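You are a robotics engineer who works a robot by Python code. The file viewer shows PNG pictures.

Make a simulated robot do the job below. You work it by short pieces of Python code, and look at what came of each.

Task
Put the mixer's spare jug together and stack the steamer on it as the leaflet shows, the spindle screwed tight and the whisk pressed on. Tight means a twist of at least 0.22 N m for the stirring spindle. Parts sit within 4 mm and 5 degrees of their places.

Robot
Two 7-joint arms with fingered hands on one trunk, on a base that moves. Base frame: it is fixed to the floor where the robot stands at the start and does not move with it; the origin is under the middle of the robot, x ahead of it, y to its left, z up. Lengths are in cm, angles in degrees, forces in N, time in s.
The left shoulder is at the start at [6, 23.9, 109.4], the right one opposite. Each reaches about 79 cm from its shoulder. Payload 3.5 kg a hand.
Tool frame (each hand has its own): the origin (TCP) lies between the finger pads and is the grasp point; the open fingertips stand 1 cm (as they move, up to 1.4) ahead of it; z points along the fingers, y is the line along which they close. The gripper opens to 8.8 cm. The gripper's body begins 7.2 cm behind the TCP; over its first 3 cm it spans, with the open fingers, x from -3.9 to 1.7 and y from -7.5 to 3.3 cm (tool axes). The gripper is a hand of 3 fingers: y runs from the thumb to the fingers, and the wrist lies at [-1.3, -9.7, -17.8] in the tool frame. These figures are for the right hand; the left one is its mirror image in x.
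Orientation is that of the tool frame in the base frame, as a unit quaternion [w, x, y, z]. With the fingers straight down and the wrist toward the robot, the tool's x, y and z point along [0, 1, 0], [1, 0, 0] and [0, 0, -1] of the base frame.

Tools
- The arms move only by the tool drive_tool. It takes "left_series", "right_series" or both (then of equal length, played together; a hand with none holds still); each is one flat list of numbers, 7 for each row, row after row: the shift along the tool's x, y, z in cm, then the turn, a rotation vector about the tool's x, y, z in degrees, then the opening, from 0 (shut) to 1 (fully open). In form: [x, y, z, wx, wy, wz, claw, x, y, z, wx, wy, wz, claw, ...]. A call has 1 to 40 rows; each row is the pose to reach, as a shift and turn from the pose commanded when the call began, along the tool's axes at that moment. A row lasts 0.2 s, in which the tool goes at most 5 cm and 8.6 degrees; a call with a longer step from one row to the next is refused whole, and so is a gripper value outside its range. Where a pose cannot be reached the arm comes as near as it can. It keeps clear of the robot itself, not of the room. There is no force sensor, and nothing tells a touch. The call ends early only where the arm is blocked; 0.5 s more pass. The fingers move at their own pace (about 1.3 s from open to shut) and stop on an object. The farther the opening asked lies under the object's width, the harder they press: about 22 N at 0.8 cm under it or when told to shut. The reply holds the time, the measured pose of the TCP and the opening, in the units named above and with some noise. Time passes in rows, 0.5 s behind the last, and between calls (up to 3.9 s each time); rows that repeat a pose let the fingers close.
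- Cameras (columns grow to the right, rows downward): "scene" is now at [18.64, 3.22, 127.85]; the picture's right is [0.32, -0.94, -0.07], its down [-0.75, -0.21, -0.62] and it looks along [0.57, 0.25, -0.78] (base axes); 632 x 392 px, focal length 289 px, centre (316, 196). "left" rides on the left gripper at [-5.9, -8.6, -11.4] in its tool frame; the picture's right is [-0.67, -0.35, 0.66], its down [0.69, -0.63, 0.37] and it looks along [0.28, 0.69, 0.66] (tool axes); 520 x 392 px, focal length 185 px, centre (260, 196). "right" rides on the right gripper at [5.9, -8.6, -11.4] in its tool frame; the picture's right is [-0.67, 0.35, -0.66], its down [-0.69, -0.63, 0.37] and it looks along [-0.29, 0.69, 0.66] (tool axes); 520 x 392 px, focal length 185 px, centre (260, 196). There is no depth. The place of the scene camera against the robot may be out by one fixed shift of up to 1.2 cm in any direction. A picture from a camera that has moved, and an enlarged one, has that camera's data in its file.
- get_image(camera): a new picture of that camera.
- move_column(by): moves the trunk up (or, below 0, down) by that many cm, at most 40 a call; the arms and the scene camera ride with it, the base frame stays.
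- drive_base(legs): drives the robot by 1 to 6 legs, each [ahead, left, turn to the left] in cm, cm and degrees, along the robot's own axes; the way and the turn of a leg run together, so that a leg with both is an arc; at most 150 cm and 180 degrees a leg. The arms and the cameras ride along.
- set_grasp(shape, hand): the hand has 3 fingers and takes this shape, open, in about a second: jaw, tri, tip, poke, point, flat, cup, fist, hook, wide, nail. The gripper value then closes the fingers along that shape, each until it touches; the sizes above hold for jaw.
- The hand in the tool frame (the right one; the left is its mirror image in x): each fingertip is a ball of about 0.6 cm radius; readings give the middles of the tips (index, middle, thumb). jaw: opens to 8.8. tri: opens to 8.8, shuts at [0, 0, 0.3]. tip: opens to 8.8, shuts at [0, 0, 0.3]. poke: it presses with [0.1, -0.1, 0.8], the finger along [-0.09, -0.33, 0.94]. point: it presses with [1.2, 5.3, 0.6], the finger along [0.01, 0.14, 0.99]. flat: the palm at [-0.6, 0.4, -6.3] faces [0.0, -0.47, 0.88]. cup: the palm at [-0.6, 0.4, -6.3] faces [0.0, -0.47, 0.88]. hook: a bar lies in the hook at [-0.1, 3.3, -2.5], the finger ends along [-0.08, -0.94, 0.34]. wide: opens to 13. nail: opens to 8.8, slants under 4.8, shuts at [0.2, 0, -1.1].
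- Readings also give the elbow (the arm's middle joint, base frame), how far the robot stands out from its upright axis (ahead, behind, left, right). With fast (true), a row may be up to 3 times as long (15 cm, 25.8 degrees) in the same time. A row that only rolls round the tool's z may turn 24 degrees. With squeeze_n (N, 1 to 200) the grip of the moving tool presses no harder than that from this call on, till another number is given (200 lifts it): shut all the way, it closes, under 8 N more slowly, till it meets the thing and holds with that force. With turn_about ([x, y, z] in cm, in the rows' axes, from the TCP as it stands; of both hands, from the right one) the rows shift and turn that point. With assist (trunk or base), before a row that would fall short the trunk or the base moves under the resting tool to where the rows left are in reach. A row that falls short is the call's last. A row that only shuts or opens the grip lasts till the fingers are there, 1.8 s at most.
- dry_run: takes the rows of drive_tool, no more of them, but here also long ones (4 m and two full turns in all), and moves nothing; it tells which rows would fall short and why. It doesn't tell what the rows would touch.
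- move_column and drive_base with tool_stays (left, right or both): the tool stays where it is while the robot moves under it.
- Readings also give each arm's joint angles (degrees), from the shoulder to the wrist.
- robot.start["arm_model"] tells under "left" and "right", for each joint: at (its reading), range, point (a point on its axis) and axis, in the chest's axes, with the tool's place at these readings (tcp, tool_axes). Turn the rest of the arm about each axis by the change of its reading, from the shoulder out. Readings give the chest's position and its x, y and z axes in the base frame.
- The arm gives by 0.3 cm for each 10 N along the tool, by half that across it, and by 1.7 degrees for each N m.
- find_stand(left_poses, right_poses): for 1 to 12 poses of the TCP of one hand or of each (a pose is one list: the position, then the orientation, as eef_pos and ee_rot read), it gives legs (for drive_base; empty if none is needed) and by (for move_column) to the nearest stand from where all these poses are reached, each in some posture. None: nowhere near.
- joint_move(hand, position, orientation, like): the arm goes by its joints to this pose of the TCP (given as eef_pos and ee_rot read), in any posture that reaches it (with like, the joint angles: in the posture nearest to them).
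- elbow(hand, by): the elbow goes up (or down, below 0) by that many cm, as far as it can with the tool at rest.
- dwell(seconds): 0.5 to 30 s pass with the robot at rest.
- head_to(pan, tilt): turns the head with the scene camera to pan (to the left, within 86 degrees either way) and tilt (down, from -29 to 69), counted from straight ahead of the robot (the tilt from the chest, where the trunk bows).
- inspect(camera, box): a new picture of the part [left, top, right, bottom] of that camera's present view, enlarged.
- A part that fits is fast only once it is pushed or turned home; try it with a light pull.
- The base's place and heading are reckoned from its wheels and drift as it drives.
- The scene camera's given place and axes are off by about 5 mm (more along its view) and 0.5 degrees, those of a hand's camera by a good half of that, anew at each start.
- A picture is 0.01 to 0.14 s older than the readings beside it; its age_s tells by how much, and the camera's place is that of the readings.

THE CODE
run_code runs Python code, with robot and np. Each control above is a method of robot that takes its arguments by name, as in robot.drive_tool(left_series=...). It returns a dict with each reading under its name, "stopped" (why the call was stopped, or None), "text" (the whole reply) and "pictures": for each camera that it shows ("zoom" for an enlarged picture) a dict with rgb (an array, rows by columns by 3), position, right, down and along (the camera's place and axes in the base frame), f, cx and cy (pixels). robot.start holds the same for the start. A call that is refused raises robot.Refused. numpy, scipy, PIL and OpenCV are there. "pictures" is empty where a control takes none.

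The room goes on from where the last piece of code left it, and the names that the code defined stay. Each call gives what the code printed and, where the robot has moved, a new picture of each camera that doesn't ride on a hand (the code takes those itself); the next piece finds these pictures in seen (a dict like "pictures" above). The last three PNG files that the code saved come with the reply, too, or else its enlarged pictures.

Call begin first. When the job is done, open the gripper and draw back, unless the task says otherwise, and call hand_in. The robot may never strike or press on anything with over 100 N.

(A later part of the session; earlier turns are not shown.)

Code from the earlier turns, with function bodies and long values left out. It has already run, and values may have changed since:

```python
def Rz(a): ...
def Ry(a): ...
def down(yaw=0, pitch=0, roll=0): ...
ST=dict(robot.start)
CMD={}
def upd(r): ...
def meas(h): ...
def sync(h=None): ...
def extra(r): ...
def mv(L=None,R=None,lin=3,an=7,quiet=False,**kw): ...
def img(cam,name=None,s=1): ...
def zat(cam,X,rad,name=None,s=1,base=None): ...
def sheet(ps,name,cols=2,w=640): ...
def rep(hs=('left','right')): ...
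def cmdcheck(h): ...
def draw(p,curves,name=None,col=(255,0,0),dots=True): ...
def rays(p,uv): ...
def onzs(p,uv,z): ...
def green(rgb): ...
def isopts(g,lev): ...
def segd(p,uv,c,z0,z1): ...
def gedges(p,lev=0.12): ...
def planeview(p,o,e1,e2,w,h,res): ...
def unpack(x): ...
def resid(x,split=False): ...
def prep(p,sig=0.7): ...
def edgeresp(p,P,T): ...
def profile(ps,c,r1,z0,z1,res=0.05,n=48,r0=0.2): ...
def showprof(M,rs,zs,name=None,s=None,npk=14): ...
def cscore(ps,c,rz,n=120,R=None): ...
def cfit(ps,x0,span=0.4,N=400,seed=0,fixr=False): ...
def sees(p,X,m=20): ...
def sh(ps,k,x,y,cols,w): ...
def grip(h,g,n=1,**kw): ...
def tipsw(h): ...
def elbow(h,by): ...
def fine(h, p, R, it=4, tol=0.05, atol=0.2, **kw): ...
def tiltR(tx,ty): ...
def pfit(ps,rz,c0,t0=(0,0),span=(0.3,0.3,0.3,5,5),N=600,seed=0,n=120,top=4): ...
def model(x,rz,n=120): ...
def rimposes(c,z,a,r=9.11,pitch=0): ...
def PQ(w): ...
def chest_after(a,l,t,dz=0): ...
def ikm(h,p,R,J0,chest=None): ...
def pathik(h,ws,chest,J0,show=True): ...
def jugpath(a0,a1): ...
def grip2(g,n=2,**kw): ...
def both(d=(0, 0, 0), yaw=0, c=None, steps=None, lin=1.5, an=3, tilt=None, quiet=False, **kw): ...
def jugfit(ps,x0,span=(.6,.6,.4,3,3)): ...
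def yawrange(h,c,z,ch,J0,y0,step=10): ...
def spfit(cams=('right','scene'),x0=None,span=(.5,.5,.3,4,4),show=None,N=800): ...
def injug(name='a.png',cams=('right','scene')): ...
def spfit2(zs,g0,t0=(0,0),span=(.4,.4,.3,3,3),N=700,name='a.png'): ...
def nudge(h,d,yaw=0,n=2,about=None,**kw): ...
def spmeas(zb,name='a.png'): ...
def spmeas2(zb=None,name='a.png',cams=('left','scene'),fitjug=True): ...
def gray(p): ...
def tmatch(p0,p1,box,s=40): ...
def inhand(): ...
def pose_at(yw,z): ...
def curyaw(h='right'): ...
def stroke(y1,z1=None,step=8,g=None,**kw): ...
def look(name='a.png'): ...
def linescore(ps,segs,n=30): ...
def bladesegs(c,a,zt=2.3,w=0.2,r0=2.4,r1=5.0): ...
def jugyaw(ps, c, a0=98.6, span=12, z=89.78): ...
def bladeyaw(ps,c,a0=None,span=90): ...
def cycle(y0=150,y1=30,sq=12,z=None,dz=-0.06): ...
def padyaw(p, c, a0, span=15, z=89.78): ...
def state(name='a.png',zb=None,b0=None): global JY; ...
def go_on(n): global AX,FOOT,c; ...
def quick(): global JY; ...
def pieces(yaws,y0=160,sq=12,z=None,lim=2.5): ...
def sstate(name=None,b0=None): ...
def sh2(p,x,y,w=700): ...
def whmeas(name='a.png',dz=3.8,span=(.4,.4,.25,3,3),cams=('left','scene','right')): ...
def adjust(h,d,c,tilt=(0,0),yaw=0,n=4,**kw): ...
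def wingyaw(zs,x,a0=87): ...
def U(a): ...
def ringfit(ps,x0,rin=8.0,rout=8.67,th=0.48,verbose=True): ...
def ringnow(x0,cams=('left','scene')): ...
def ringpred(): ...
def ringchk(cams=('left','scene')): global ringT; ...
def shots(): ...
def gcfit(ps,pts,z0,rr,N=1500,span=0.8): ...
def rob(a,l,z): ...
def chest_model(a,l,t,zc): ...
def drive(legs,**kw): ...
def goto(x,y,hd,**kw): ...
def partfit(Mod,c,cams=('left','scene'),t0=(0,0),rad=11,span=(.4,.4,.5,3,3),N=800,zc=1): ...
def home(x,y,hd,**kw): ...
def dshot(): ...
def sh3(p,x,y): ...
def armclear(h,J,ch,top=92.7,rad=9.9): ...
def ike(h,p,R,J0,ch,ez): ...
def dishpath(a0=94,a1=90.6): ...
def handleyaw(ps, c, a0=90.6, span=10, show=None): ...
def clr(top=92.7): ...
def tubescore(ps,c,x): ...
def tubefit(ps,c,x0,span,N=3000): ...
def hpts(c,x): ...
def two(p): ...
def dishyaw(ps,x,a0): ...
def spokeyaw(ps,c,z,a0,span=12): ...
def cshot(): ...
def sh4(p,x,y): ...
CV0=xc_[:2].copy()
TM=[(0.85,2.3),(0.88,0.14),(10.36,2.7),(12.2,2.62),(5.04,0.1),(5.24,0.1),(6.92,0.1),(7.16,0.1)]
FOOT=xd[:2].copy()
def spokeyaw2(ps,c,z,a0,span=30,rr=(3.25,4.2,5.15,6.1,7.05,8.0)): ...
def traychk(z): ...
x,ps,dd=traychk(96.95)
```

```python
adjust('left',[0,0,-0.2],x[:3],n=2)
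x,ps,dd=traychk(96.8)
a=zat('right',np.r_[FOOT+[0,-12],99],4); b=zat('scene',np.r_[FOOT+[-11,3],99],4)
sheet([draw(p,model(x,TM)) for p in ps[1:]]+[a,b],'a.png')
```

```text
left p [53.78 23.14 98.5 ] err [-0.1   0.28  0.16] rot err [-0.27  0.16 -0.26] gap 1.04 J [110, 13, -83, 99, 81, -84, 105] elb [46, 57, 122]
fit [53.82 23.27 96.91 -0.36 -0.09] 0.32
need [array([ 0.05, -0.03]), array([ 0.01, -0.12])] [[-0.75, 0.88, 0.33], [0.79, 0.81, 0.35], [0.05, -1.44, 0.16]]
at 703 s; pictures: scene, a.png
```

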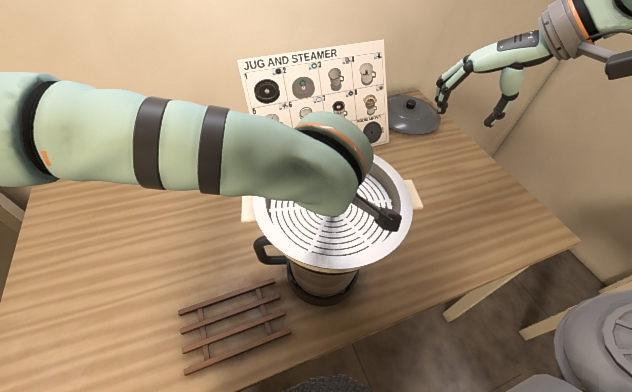

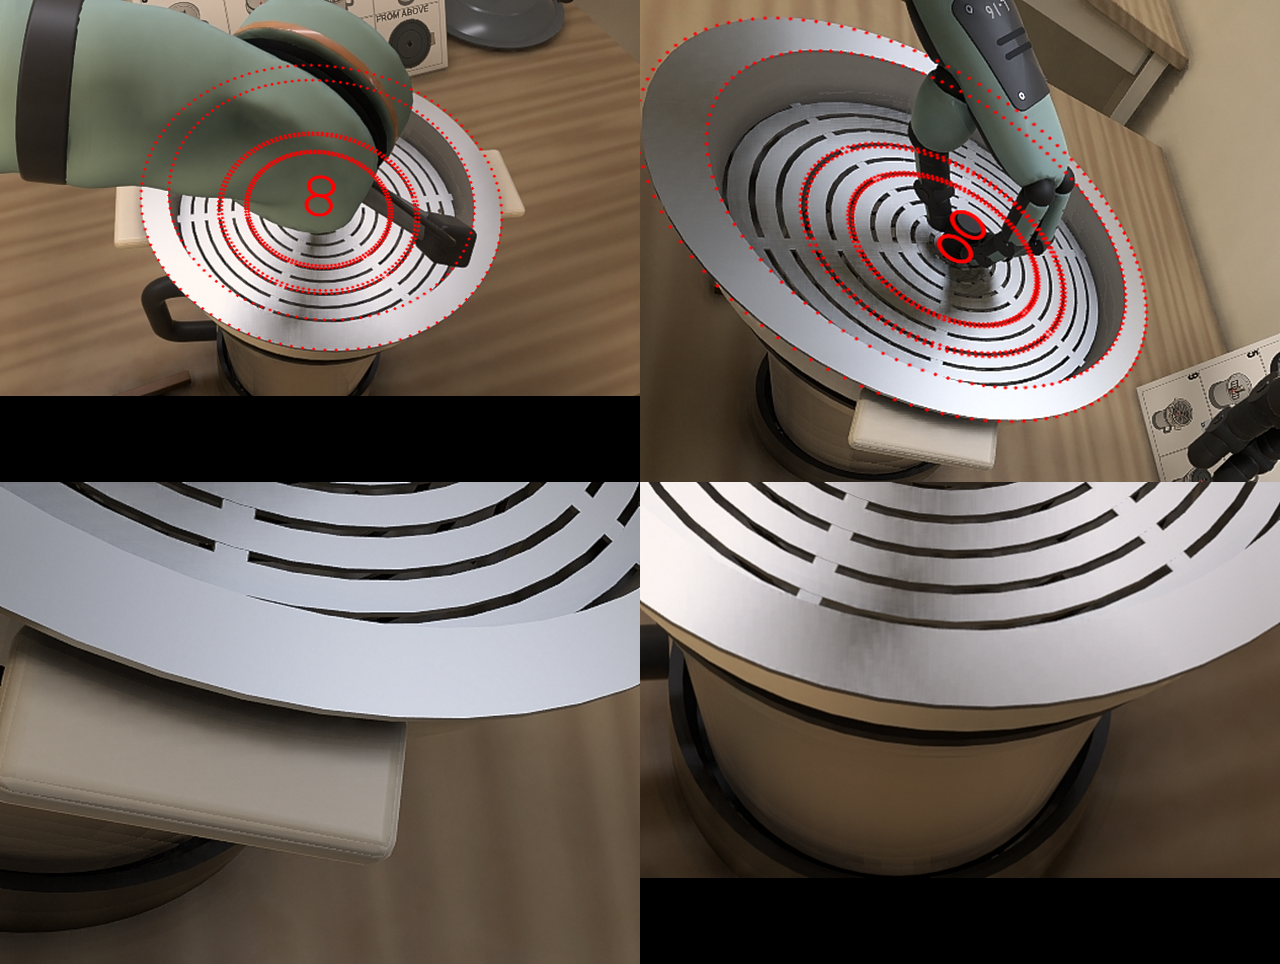

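```python
grip('left',0.45,3)
p,R,g=CMD['left']
mv(L=[(p+[0,0,4],R,0.45),(p+[-3,4,13],R,0.45)],lin=2)
x,ps=partfit(TM,np.r_[FOOT,96.9],('left','scene','right'),rad=14,span=(.4,.4,.4,2.5,2.5),N=1200)
sheet([draw(p,model(x,TM)) for p in ps],'a.png'); XT=x.copy()
```

```text
left p [ 50.71  27.28 111.36] err [-0.17  0.42  0.02] rot err [-0.27  0.17 -0.41] gap 3.95 J [122, 26, -73, 109, 102, -90, 103] elb [43, 61, 131]
fit [53.82 23.23 96.98 -0.41  0.08] 0.5
at 707 s; pictures: scene, a.png
```

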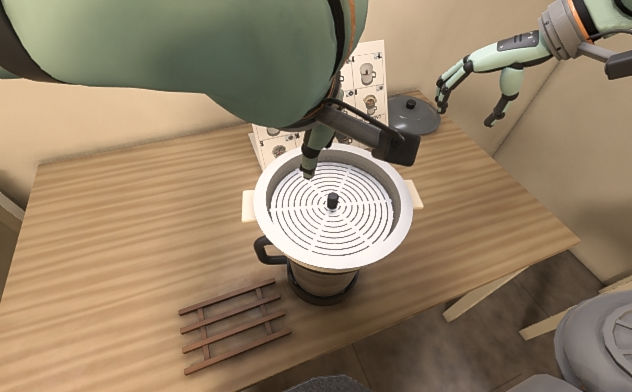

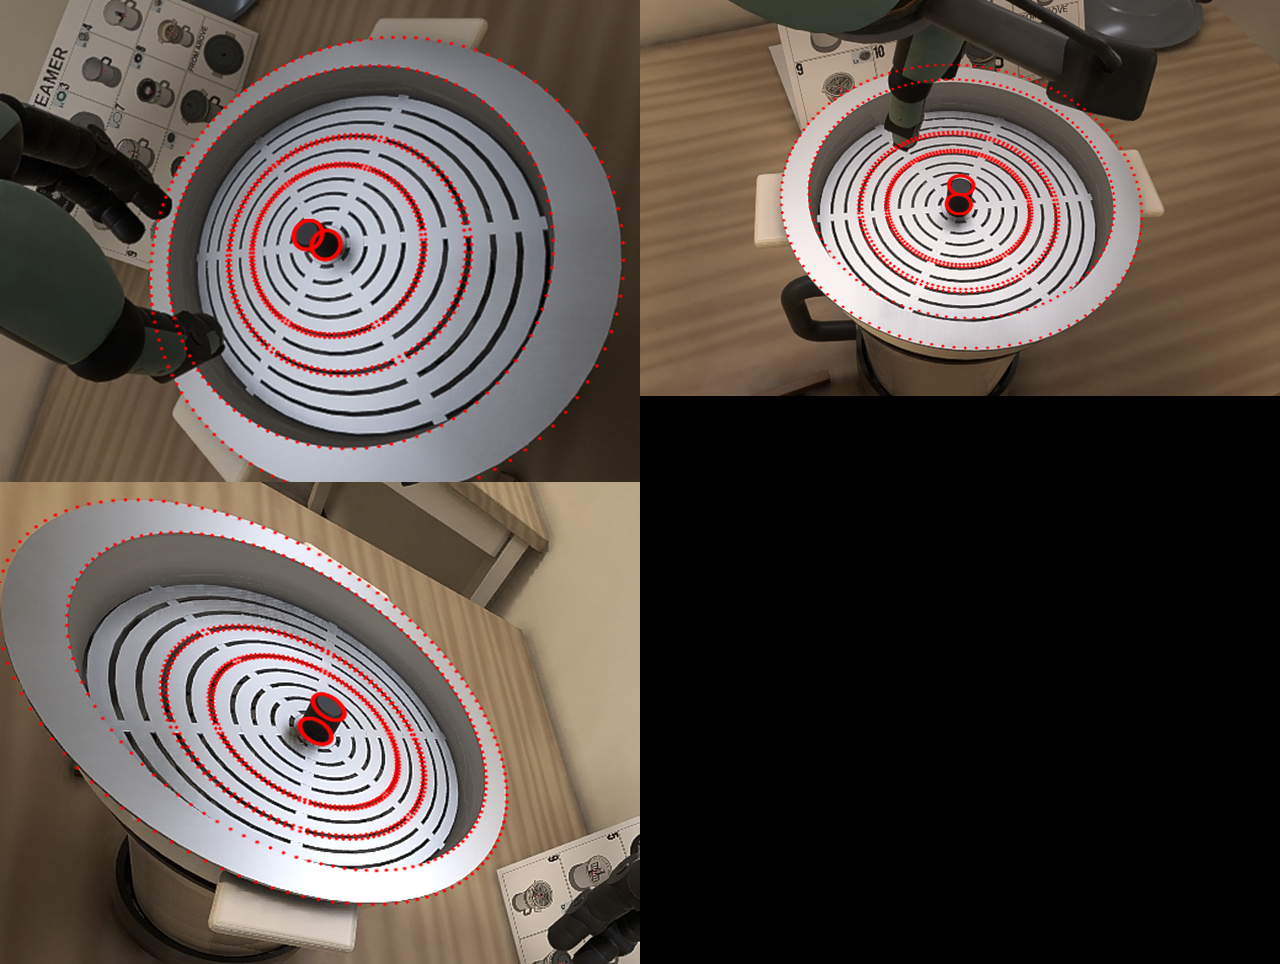

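```python
EN=U(8.4)[:2] if len(U(8.4))>2 else U(8.4); E0=np.array([10.43,21.4])+27.7*EN; ET=np.array([-EN[1],EN[0]])
def chest_at(x,y,hd,zc):
    pit=8.2+(114.9-zc)*3.7/5.5; off=1.8+(114.9-zc)*1.4/5.5
    return np.array([x,y,0])+Rz(hd)@[off,0,zc],Rz(hd)@Ry(pit)
print(CV0)
Jr=np.array(ST['right_joint angles'])
for hd in (40,50,60,70):
  for lat in (-25,-32,-40):
    c=E0-24*EN+lat*ET
    for zc in (114,108):
        ch=chest_at(c[0],c[1],hd,zc); o=[]
        for yaw in (-10,10,30):
            J,e,m=ikm('right',np.r_[CV0[:2],76.6],down(yaw),[60,110,-60,60,120,-40,-60],ch)
            o.append('y%d e%.1f J4 %d m%d'%(yaw,e,J[3],m))
        print(hd,lat,np.round(c),zc,o)
```

```text
[105.23 -21.57]
40 -25 [18. -3.] 114 ['y-10 e1.0 J4 11 m9', 'y10 e1.6 J4 11 m9', 'y30 e3.1 J4 11 m9']
40 -25 [18. -3.] 108 ['y-10 e0.0 J4 38 m36', 'y10 e0.0 J4 29 m27', 'y30 e1.0 J4 11 m9']
40 -32 [ 19. -10.] 114 ['y-10 e0.0 J4 12 m10', 'y10 e0.4 J4 11 m9', 'y30 e1.6 J4 11 m9']
40 -32 [ 19. -10.] 108 ['y-10 e0.0 J4 47 m45', 'y10 e0.0 J4 44 m42', 'y30 e0.0 J4 29 m27']
40 -40 [ 20. -18.] 114 ['y-10 e0.0 J4 22 m20', 'y10 e0.0 J4 23 m21', 'y30 e0.7 J4 11 m9']
40 -40 [ 20. -18.] 108 ['y-10 e0.0 J4 50 m48', 'y10 e0.0 J4 50 m48', 'y30 e0.0 J4 42 m40']
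50 -25 [18. -3.] 114 ['y-10 e0.0 J4 21 m19', 'y10 e0.6 J4 11 m9', 'y30 e2.2 J4 11 m9']
50 -25 [18. -3.] 108 ['y-10 e0.0 J4 46 m44', 'y10 e0.0 J4 38 m32', 'y30 e0.4 J4 11 m9']
50 -32 [ 19. -10.] 114 ['y-10 e0.0 J4 39 m37', 'y10 e0.0 J4 34 m32', 'y30 e0.5 J4 11 m9']
50 -32 [ 19. -10.] 108 ['y-10 e0.0 J4 56 m54', 'y10 e0.0 J4 53 m48', 'y30 e0.0 J4 40 m30']
50 -40 [ 20. -18.] 114 ['y-10 e0.0 J4 45 m43', 'y10 e0.0 J4 44 m42', 'y30 e0.0 J4 32 m30']
50 -40 [ 20. -18.] 108 ['y-10 e0.0 J4 61 m59', 'y10 e0.0 J4 60 m58', 'y30 e0.0 J4 52 m40']
60 -25 [18. -3.] 114 ['y-10 e0.0 J4 29 m27', 'y10 e0.3 J4 11 m9', 'y30 e2.0 J4 10 m8']
60 -25 [18. -3.] 108 ['y-10 e0.0 J4 47 m26', 'y10 e0.0 J4 37 m22', 'y30 e0.5 J4 10 m2']
60 -32 [ 19. -10.] 114 ['y-10 e0.0 J4 46 m44', 'y10 e0.0 J4 40 m31', 'y30 e0.0 J4 13 m11']
60 -32 [ 19. -10.] 108 ['y-10 e0.0 J4 60 m46', 'y10 e0.0 J4 54 m20', 'y30 e0.0 J4 41 m22']
60 -40 [ 20. -18.] 114 ['y-10 e0.0 J4 54 m52', 'y10 e0.0 J4 52 m50', 'y30 e0.0 J4 41 m30']
60 -40 [ 20. -18.] 108 ['y-10 e0.0 J4 66 m48', 'y10 e0.0 J4 65 m47', 'y30 e0.0 J4 56 m20']
70 -25 [18. -3.] 114 ['y-10 e0.0 J4 24 m22', 'y10 e0.8 J4 10 m1', 'y30 e2.6 J4 10 m2']
70 -25 [18. -3.] 108 ['y-10 e0.0 J4 41 m14', 'y10 e0.0 J4 28 m19', 'y30 e1.3 J4 10 m3']
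70 -32 [ 19. -10.] 114 ['y-10 e0.0 J4 47 m27', 'y10 e0.0 J4 38 m23', 'y30 e0.2 J4 10 m8']
70 -32 [ 19. -10.] 108 ['y-10 e0.0 J4 58 m12', 'y10 e0.0 J4 50 m19', 'y30 e0.0 J4 35 m22']
70 -40 [ 20. -18.] 114 ['y-10 e0.0 J4 57 m52', 'y10 e0.0 J4 54 m25', 'y30 e0.0 J4 42 m25']
70 -40 [ 20. -18.] 108 ['y-10 e0.0 J4 68 m40', 'y10 e0.0 J4 64 m5', 'y30 e0.0 J4 53 m16']
at 707 s; pictures: none, as the robot has not moved
```

```python
p,R,g=CMD['left']
x0,y0,h0=ST['robot x, y, heading']
def rel(a,l,z): 
    x0,y0,h0=ST['robot x, y, heading']; return np.array([x0,y0,0])+Rz(h0)@[a,l,z]
W=[(rel(38,10,114),down(-15),0.45),(rel(36,30,112),down(5),0.45)]
pathik('left',W,None,ST['left_joint angles'])
mv(L=W,lin=3.5)
upd(robot.head_to(pan=-25,tilt=69)); a=img('scene')
upd(robot.head_to(pan=-60,tilt=60)); b=img('scene')
sheet([a,b],'a.png',w=760); print(ST['stands out'])
```

```text
left [113.  74. -68. 135. 115. -89.  95.] e 0.00 m 9 elb [ 32.  83. 130.]
   left [104. 116. -71. 142. 116. -81.  75.] e 0.00 m 2 elb [ 12.  89. 127.]
left p [ 43.94  71.62 111.84] err [-0.44  0.52 -0.16] rot err [-0.18  0.32 -0.38] gap 3.95 J [100, 117, -68, 142, 117, -80, 73] elb [11, 88, 127]
[44.1, 24.4, 59.4, 57.5]
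at 714 s; pictures: scene, a.png
```

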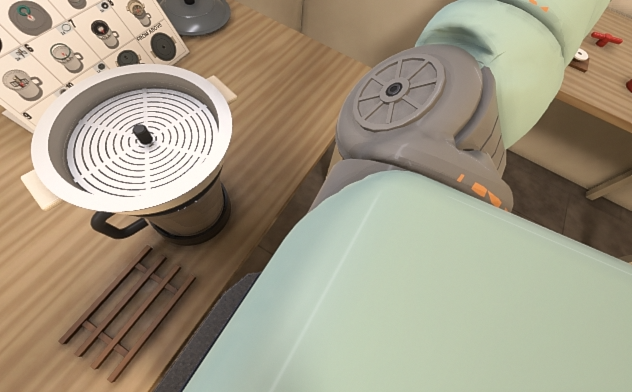

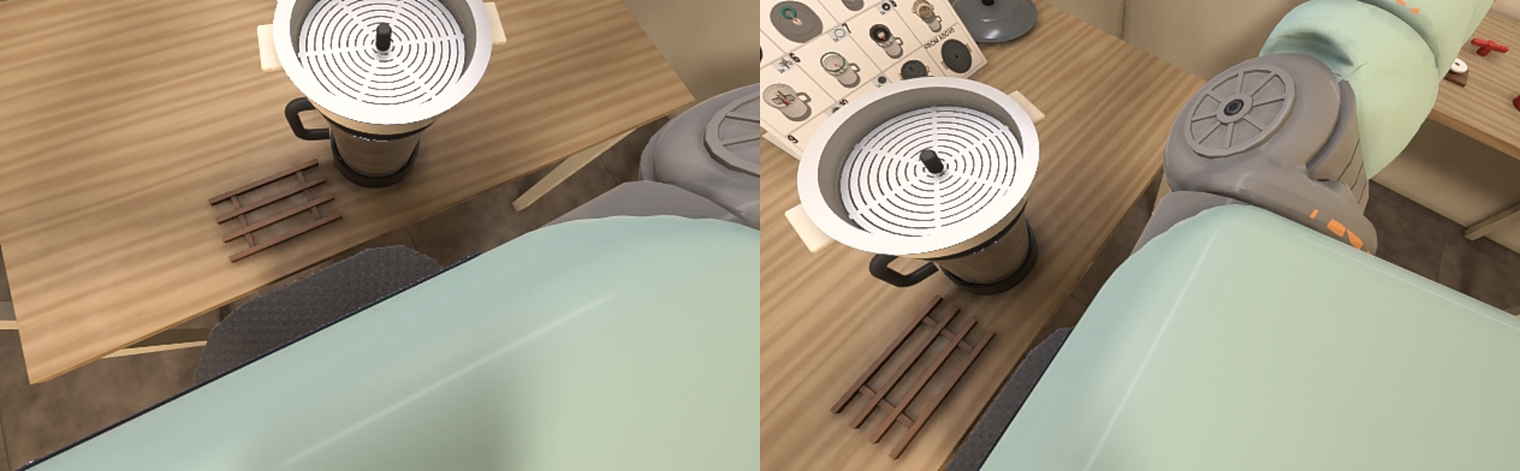

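```python
c=E0-29*EN-18*ET
goto(c[0],c[1],8.0)
drive([[0,0,44]])
c=E0-29*EN-33*ET
goto(c[0],c[1],52)
upd(robot.head_to(pan=-50,tilt=40)); print(ST['stands out'],ST['chest position']); rep()
```

```text
[] [11.64, 2.87, 7.7]
[] [11.86, 3.11, 50.7]
[] [13.94, -12.09, 51.6]
[44.1, 25.3, 59.4, 57.5] [14.57, -10.91, 115.5]
left p [ 12.41  35.09 111.85] err [-0.03  0.19 -0.03] rot err [-0.26 -0.03  0.  ] gap 3.95 J [100, 117, -68, 142, 117, -80, 73] elb [-23, 25, 126]
right p [ 68.32  -5.58 109.91] err [0.04 0.17 0.04] rot err [-0.11 -0.   -0.  ] gap 5.22 J [61, 124, -52, 117, 154, -60, -20] elb [56, -40, 129]
at 722 s; pictures: scene
```

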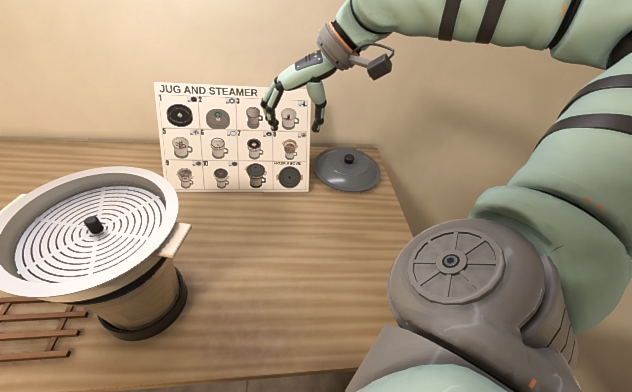

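```python
upd(robot.set_grasp(shape='tri',hand='right')); CMD['right']=CMD['right'][:2]+(1.0,)
W=[(np.array([70,-12,108.]),down(60),0.7),(np.array([72,-18,105.]),down(25),0.7),(np.array([76,-21,100.]),down(-5),0.7)]
pathik('right',W,None,ST['right_joint angles'])
mv(R=W,lin=3,an=8)
a=zat('scene',[93,8,80],18); b=zat('scene',np.r_[CV0,75],14); c_=img('right')
sheet([a,b,c_],'a.png',w=760)
```

```text
right [ 69. 138. -68. 128. 130. -47.  11.] e 0.00 m 9 elb [ 50. -44. 131.]
   right [ 72. 143. -77. 135.  97. -51.  63.] e 0.00 m 4 elb [ 47. -45. 131.]
   right [ 67. 134. -81. 131.  81. -65. 108.] e 0.00 m 13 elb [ 52. -43. 130.]
right p [ 75.78 -21.   100.08] err [-0.22  0.    0.08] rot err [-0.08 -0.08 -0.11] gap 6.2 J [45, 137, -66, 132, 80, -55, 110] elb [51, -41, 134]
at 727 s; pictures: scene, a.png
```

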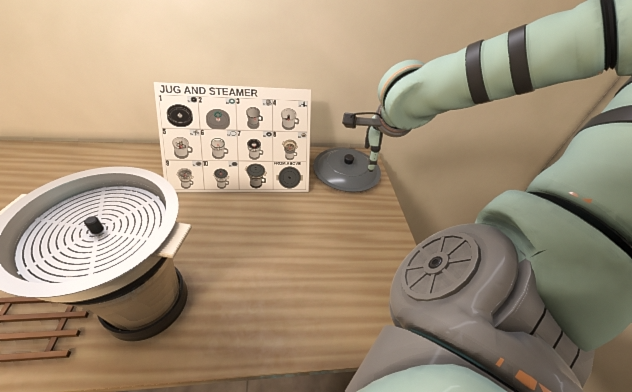

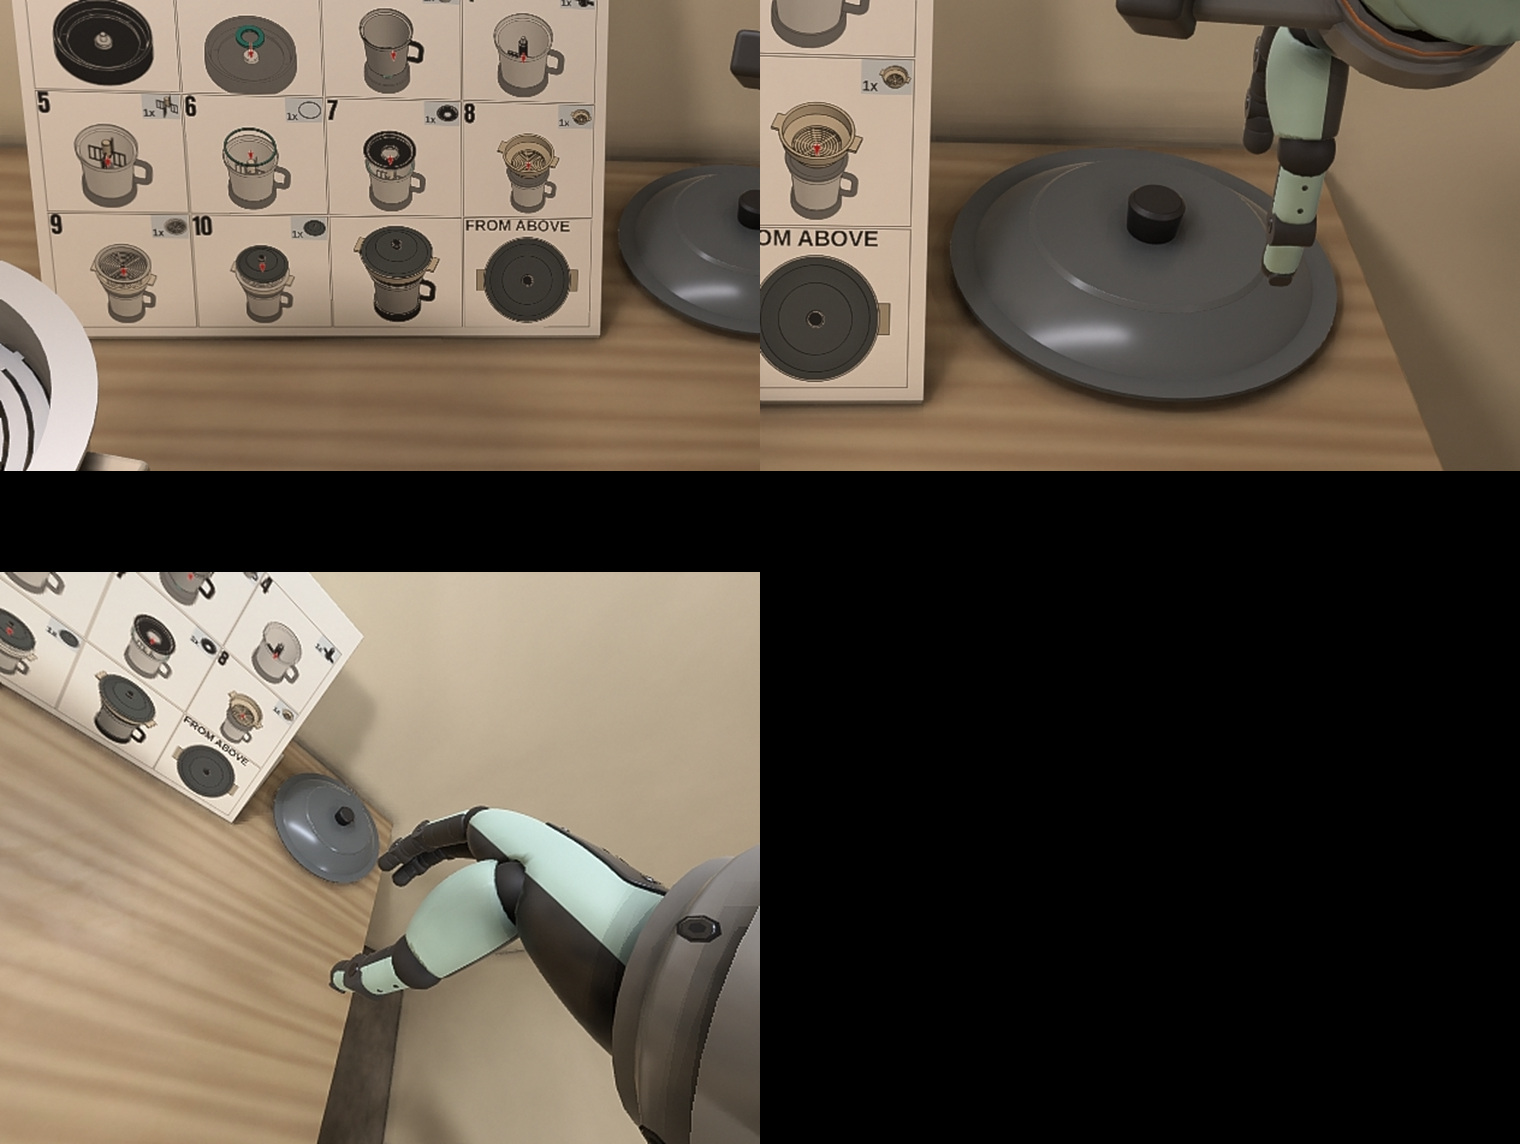

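```python
mv(R=[(np.array([88,-22,96.]),down(-5),0.7)],lin=3)
r=upd(robot.move_column(by=-6)); print(extra(r)); sync(); rep(); print(ST['chest position'],ST['chest axes'])
CM=[(1.68,5.48),(1.48,3.56),(1.36,5.8),(11.76,0.92),(10.32,0.92),(6.92,3.56)]
xc,ps=partfit(CM,np.r_[CV0,72],('scene','right'),rad=14,span=(2,2,0,0,0),N=1500,zc=2)
sheet([draw(p,model(xc,CM)) for p in ps],'a.png',w=760)
pathik('right',[(np.r_[xc[:2],84],down(-5)),(np.r_[xc[:2],76.3],down(-5))],None,ST['right_joint angles']);
```

```text
right p [ 87.69 -21.95  95.71] err [-0.31  0.05 -0.29] rot err [-0.08  0.08 -0.03] gap 6.2 J [42, 118, -66, 102, 83, -49, 92] elb [59, -39, 128]
[]
left p [ 12.51  34.89 105.98] err [0. 0. 0.] rot err [0. 0. 0.] gap 3.95 J [64, 136, -30, 143, 125, -59, 60] elb [-22, 19, 127]
right p [ 87.97 -21.92  90.01] err [0. 0. 0.] rot err [0. 0. 0.] gap 6.2 J [25, 128, -54, 105, 84, -37, 93] elb [58, -35, 125]
[16.13, -9.05, 109.04] [[0.6046, 0.7681, -0.2111], [-0.7857, 0.6186, 0.0007], [0.1312, 0.1654, 0.9775]]
fit [105.2  -22.18  72.     0.     0.  ] 0.29
   right [ 50.  82. -47.  35.  95. -54.  42.] e 0.00 m 33 elb [ 67. -27. 106.]
   right [ 54.  68. -52.  12. 102. -44.  24.] e 0.12 m 10 elb [ 67. -21. 101.]
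at 730 s; pictures: scene, a.png
```

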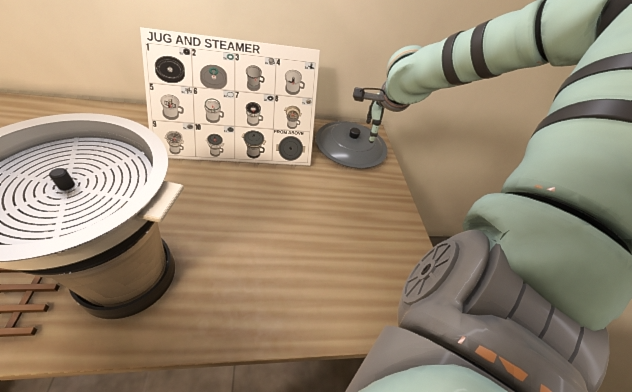

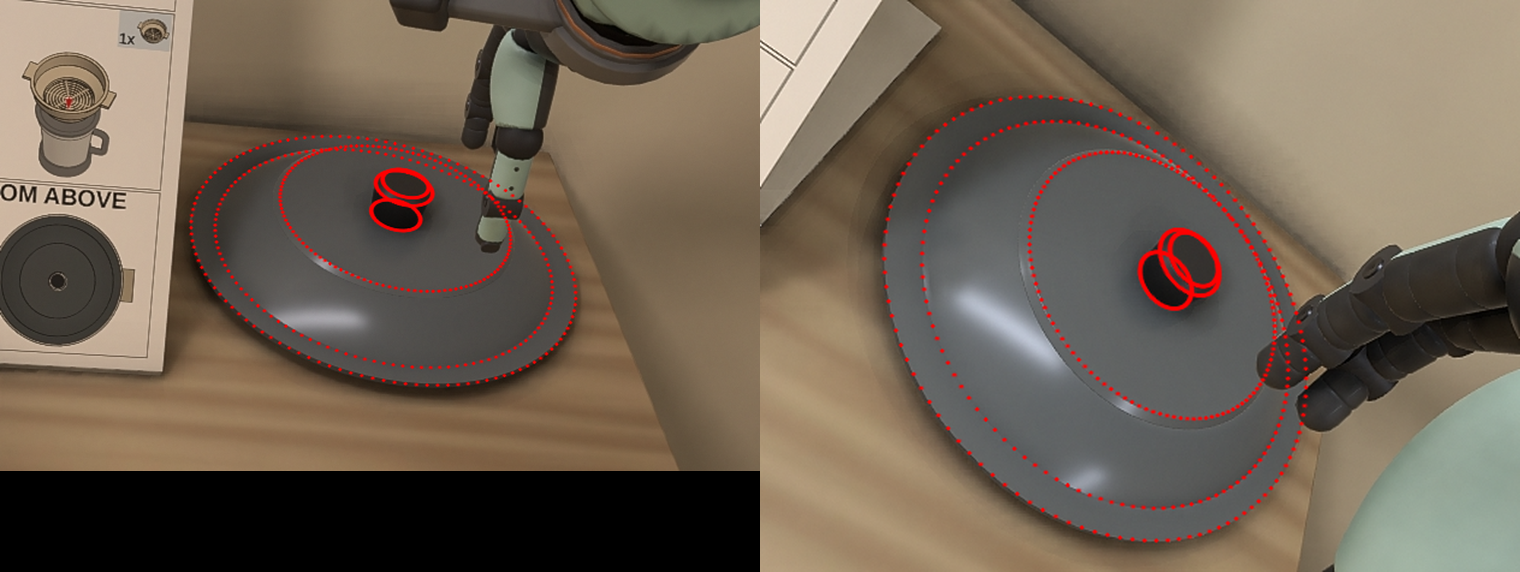

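```python
c=E0-25.2*EN-33.5*ET
goto(c[0],c[1],ST['robot x, y, heading'][2])
upd(robot.head_to(pan=-35,tilt=69)); a=img('scene'); b=img('left')
upd(robot.head_to(pan=-50,tilt=32))
pathik('right',[(np.r_[xc[:2],84],down(-5)),(np.r_[xc[:2],76.3],down(-5))],None,ST['right_joint angles']);
mv(R=[(np.r_[xc[:2]+[-5,-0.5],86],down(-5),0.7),(np.r_[xc[:2],82],down(-5),0.7)],lin=2.5)
xc,ps=partfit(CM,np.r_[xc[:2],72],('scene','right'),rad=14,span=(1,1,0,0,0),N=1000,zc=2)
sheet([draw(p,model(xc,CM)) for p in ps]+[a,b],'a.png',w=760)
```

```text
[] [17.51, -10.91, 51.7]
   right [ 38.  94. -50.  58.  95. -48.  57.] e 0.00 m 53 elb [ 69. -31. 110.]
   right [ 36.  84. -50.  49.  88. -41.  56.] e 0.00 m 47 elb [ 70. -30. 105.]
right p [105.15 -22.16  82.13] err [-0.05  0.02  0.13] rot err [-0.09 -0.24  0.06] gap 6.2 J [34, 93, -46, 58, 91, -47, 59] elb [69, -32, 109]
fit [105.07 -22.03  72.     0.     0.  ] 0.21
at 736 s; pictures: scene, a.png
```

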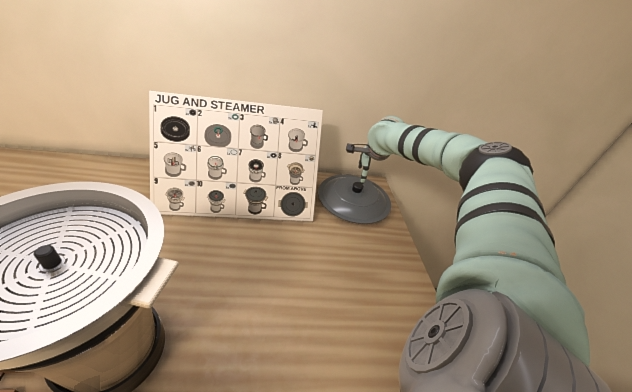

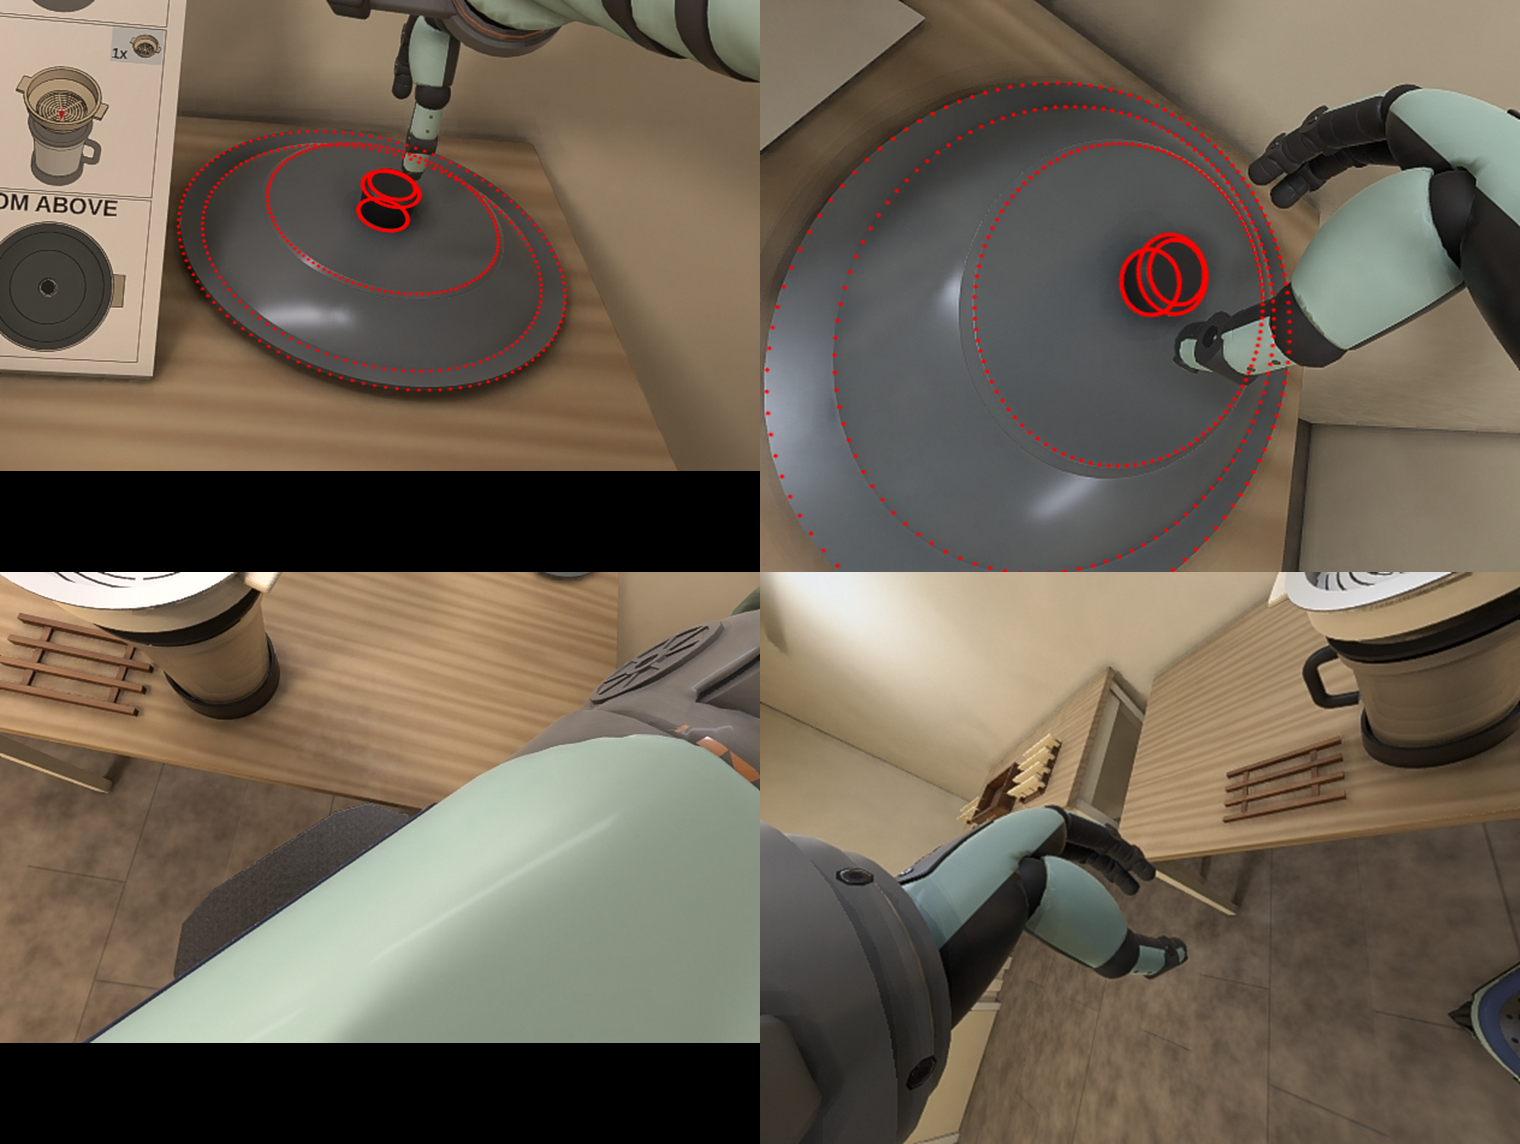

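```python
q=zat('right',np.r_[xc[:2],76],5)
k=pfit([q],CM[:3],np.r_[xc[:2],72],(0,0),span=(.5,.5,0,0,0),N=500); print(k)
kx=k[0][:2]
mv(R=[(np.r_[kx,79],down(-5),0.6),(np.r_[kx,76.9],down(-5),0.6)],lin=1.5)
q=zat('right',np.r_[kx,76.5],5); s=zat('scene',np.r_[kx,76.5],5)
k=pfit([q],CM[:3],np.r_[kx,72],(0,0),span=(.4,.4,0,0,0),N=500); print(k, tipsw('right'))
sheet([draw(q,model(k[0],CM[:3])+[tipsw('right')]),draw(s,model(k[0],CM[:3])+[tipsw('right')])],'a.png',w=760)
```

```text
(array([105.04, -22.02,  72.  ,   0.  ,   0.  ]), np.float64(0.2839532794890294))
right p [104.89 -22.11  76.89] err [-0.15 -0.09 -0.01] rot err [-0.01 -0.16  0.06] gap 5.27 J [34, 86, -47, 53, 86, -42, 59] elb [69, -31, 105]
(array([105.19, -22.19,  72.  ,   0.  ,   0.  ]), np.float64(0.2245959413343599)) [[108.1  -21.8   76.57]
 [108.17 -23.02  76.56]
 [101.65 -21.84  76.62]]
at 738 s; pictures: scene, a.png
```

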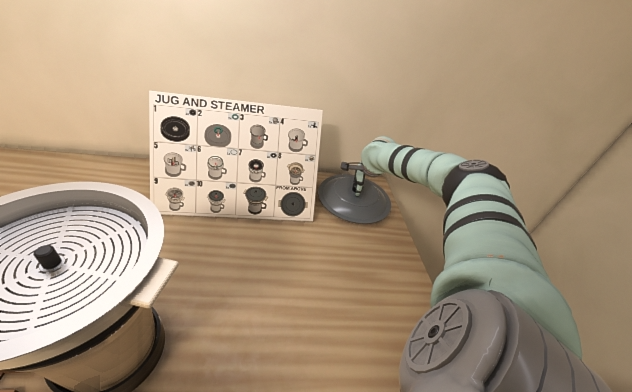

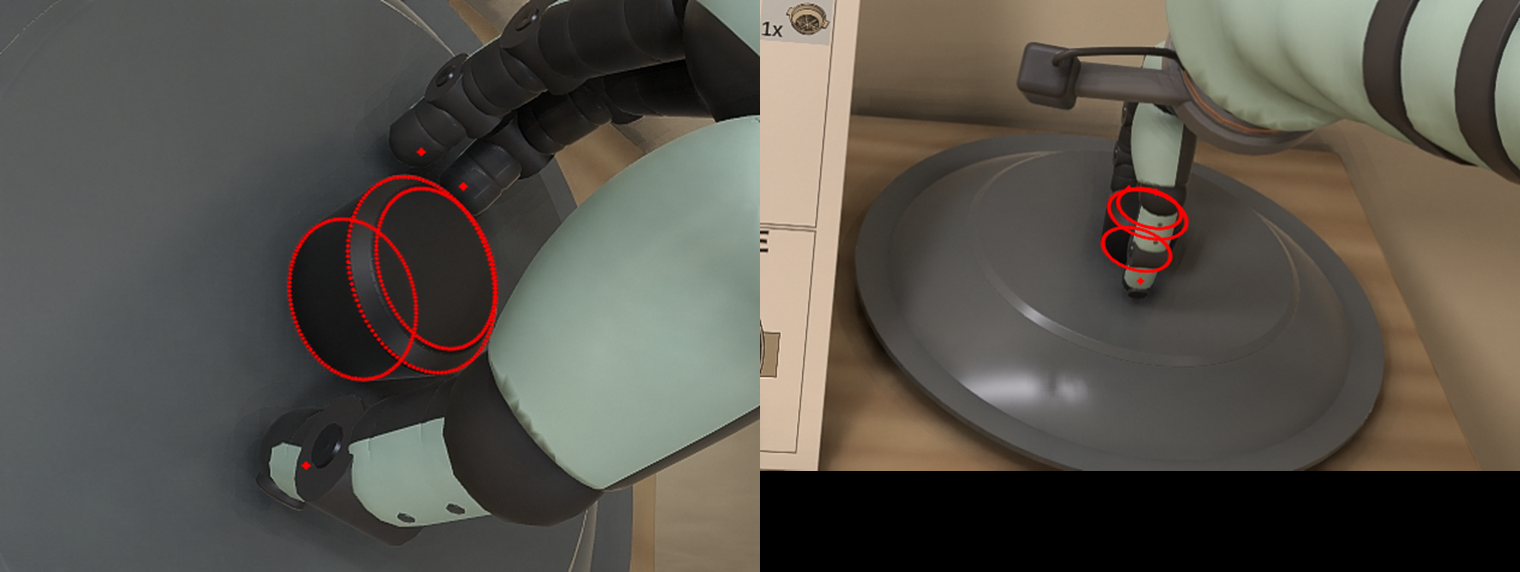

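```python
nudge('right',[0.2,-0.05,-0.1],n=2)
grip('right',0.0,2,squeeze_n=5); print(ST['right_finger_gap'],ST['right_fingertips'])
grip('right',0.0,3,squeeze_n=12); print(ST['right_finger_gap'],ST['right_fingertips'])
nudge('right',[0,-0.2,1.5],n=4); print(ST['right_finger_gap'],ST['right_fingertips'])
xc2,ps=partfit(CM,np.r_[105.15,-22.35,73.5],('scene','right'),rad=14,span=(.5,.5,.6,4,4),N=1500,zc=2)
sheet([draw(p,model(xc2,CM)) for p in ps],'a.png',w=760)
```

```text
right p [105.08 -22.01  76.75] err [-0.16  0.06 -0.05] rot err [-0.16  0.01  0.06] gap 5.32 J [34, 85, -47, 52, 87, -42, 58] elb [69, -30, 105]
2.45 [[0.82, 1.67, 0.33], [-0.76, 1.7, 0.32], [0.03, -2.16, 0.38]]
2.19 [[0.75, 1.55, 0.39], [-0.67, 1.63, 0.29], [0.03, -2.16, 0.38]]
right p [105.19 -22.27  78.36] err [-0.05  0.    0.06] rot err [-0.25 -0.07  0.06] gap 2.19 J [34, 88, -46, 54, 88, -44, 58] elb [70, -31, 106]
2.19 [[0.75, 1.55, 0.39], [-0.67, 1.63, 0.29], [0.03, -2.16, 0.38]]
fit [105.16 -22.29  73.63  -0.24   0.76] 0.19
at 742 s; pictures: scene, a.png
```

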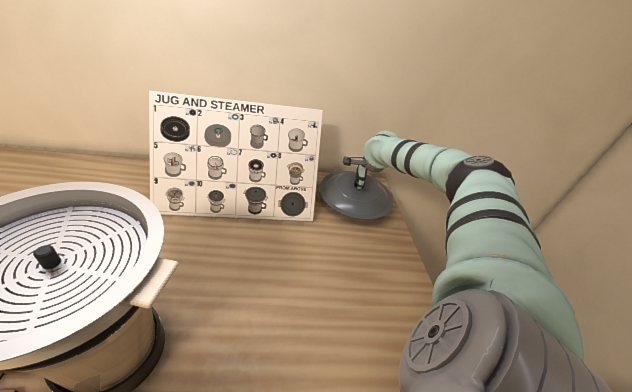

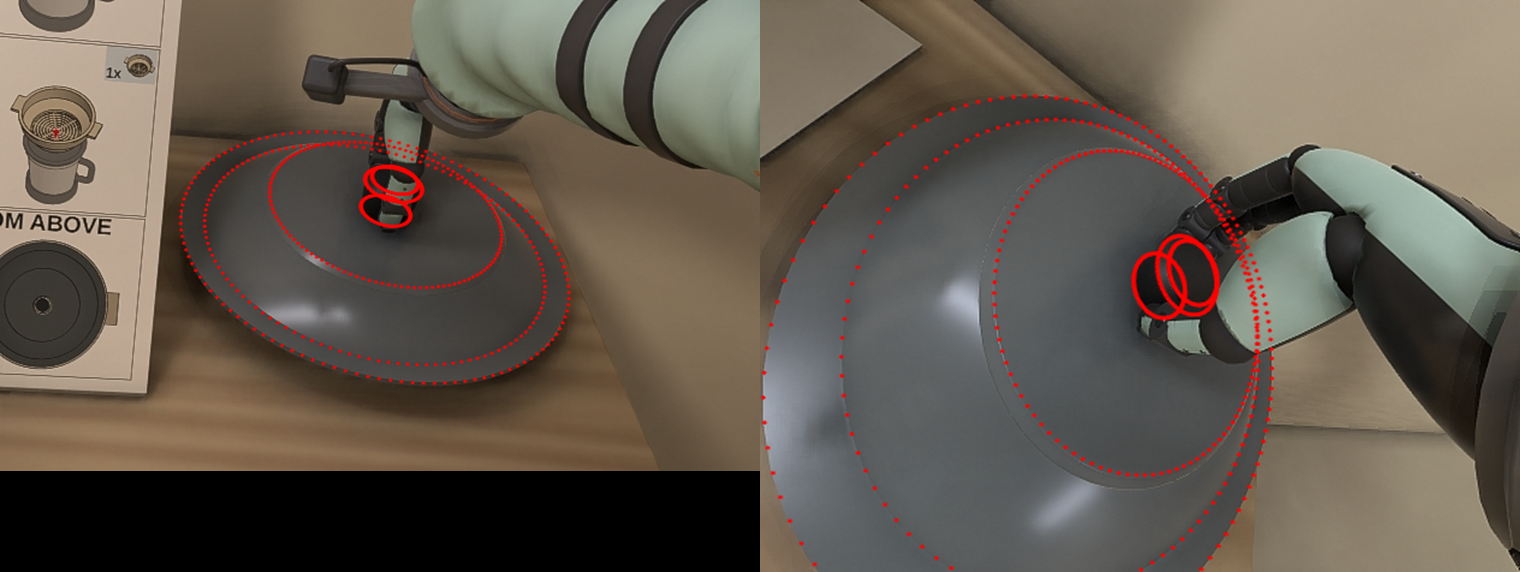

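```python
p,R,g=CMD['right']
W=[(p+[-1.5,-2.5,3.5],R,g),(np.array([92,-26,88.]),R,g),(np.array([82,-22,94.]),down(8),g)]
pathik('right',W,None,ST['right_joint angles'])
mv(R=W,lin=2,an=4)
print(ST['right_finger_gap'],ST['right_fingertips'])
def covnow():
    p,R=meas('right'); return p+[0,0,-4.72]
xc2,ps=partfit(CM,covnow(),('scene','right'),rad=14,span=(.5,.5,.6,4,4),N=1500,zc=2)
sheet([draw(p,model(xc2,CM)) for p in ps],'a.png',w=760)
```

```text
right [ 27.  96. -45.  62.  93. -42.  59.] e 0.00 m 51 elb [ 69. -33. 110.]
   right [ 30. 127. -67. 103.  79. -28.  89.] e 0.00 m 20 elb [ 62. -35. 124.]
   right [ 49. 145. -75. 127.  80. -31.  82.] e 0.00 m 2 elb [ 54. -38. 129.]
right p [ 82.   -21.75  93.9 ] err [ 0.    0.25 -0.1 ] rot err [ 0.17 -0.15  0.03] gap 2.23 J [38, 147, -69, 127, 75, -23, 87] elb [54, -35, 131]
2.23 [[0.75, 1.55, 0.39], [-0.67, 1.63, 0.29], [0.1, -2.15, 0.32]]
fit [ 81.89 -21.74  89.23  -0.15   0.47] 0.19
at 746 s; pictures: scene, a.png
```

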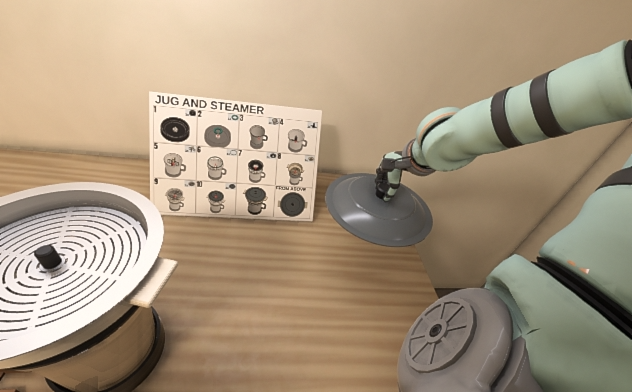

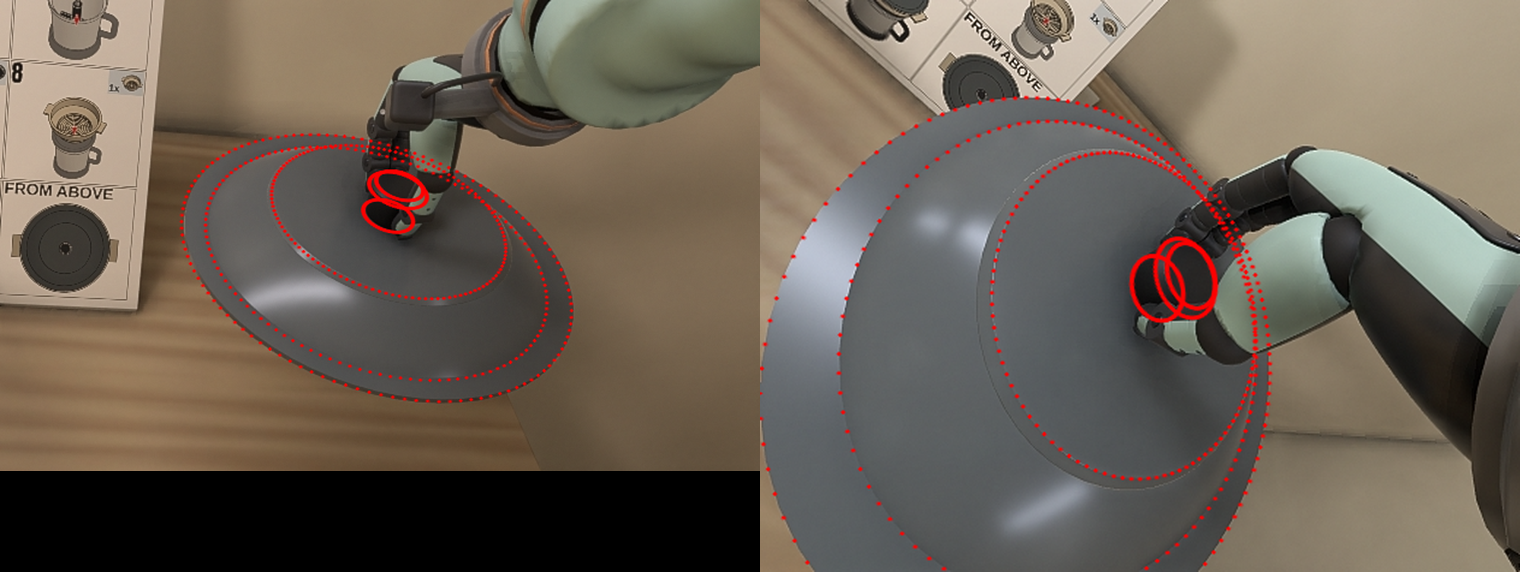

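```python
c=E0-28*EN-32*ET
goto(c[0],c[1],ST['robot x, y, heading'][2])
r=upd(robot.move_column(by=9)); print(extra(r)); sync(); rep(); print(ST['chest position'],ST['right_finger_gap'],ST['right_fingertips'])
p,R,g=CMD['right']; CMD['right']=(p,R,0.0); g=0.0
upd(robot.head_to(pan=-12,tilt=36))
W=[(np.array([76,-10,107.]),down(35),g),(np.array([66,8,108.5]),down(65),g),(np.r_[FOOT,108.5],down(85),g),(np.r_[FOOT,103.5],down(85),g)]
pathik('right',W,None,ST['right_joint angles'])
for yw in (10,-10,-25):
    print(yw); pathik('left',[(np.array([22,36,108.]),down((57+yw)/2),0.45),(np.array([29,33,99.]),down(yw),0.45)],None,ST['left_joint angles'])
```

```text
[] [15.04, -10.69, 51.4]
[]
left p [ 13.73  36.52 114.75] err [0. 0. 0.] rot err [0. 0. 0.] gap 3.95 J [34, 134, -14, 137, 120, -51, 59] elb [-20, 19, 139]
right p [ 79.39 -21.19 102.79] err [0. 0. 0.] rot err [0. 0. 0.] gap 2.28 J [21, 141, -57, 123, 74, -26, 93] elb [52, -36, 140]
[15.12, -10.45, 118.51] 2.28 [[0.76, 1.58, 0.26], [-0.82, 1.55, 0.37], [0.1, -2.15, 0.32]]
   right [ 40. 130. -50. 124.  98. -41.  58.] e 0.00 m 17 elb [ 55. -39. 136.]
   right [ 67.  93. -49. 123. 100. -74.  61.] e 0.00 m 21 elb [ 66. -30. 125.]
   right [ 83.  59. -58. 110.  97. -82.  62.] e 0.00 m 34 elb [ 66. -12. 121.]
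   right [ 78.  57. -60. 111.  89. -78.  62.] e 0.00 m 33 elb [ 66. -12. 119.]
10
   left [-18. 136.  26. 130.  98. -36.  62.] e 0.00 m 11 elb [-12.  27. 139.]
   left [-57. 146.  52. 120.  82. -23.  49.] e 0.00 m 1 elb [ -4.  33. 133.]
-10
   left [-19. 134.  26. 128. 109. -32.  39.] e 0.00 m 13 elb [-13.  27. 138.]
   left [-63. 145.  57. 113. 130. -24. -17.] e 0.00 m 2 elb [ -5.  33. 132.]
-25
   left [-22. 132.  28. 126. 120. -32.  21.] e 0.00 m 15 elb [-13.  28. 137.]
   left [-65. 146.  59. 107. 154. -34. -47.] e 0.27 m 1 elb [ -4.  34. 131.]
at 751 s; pictures: scene
```

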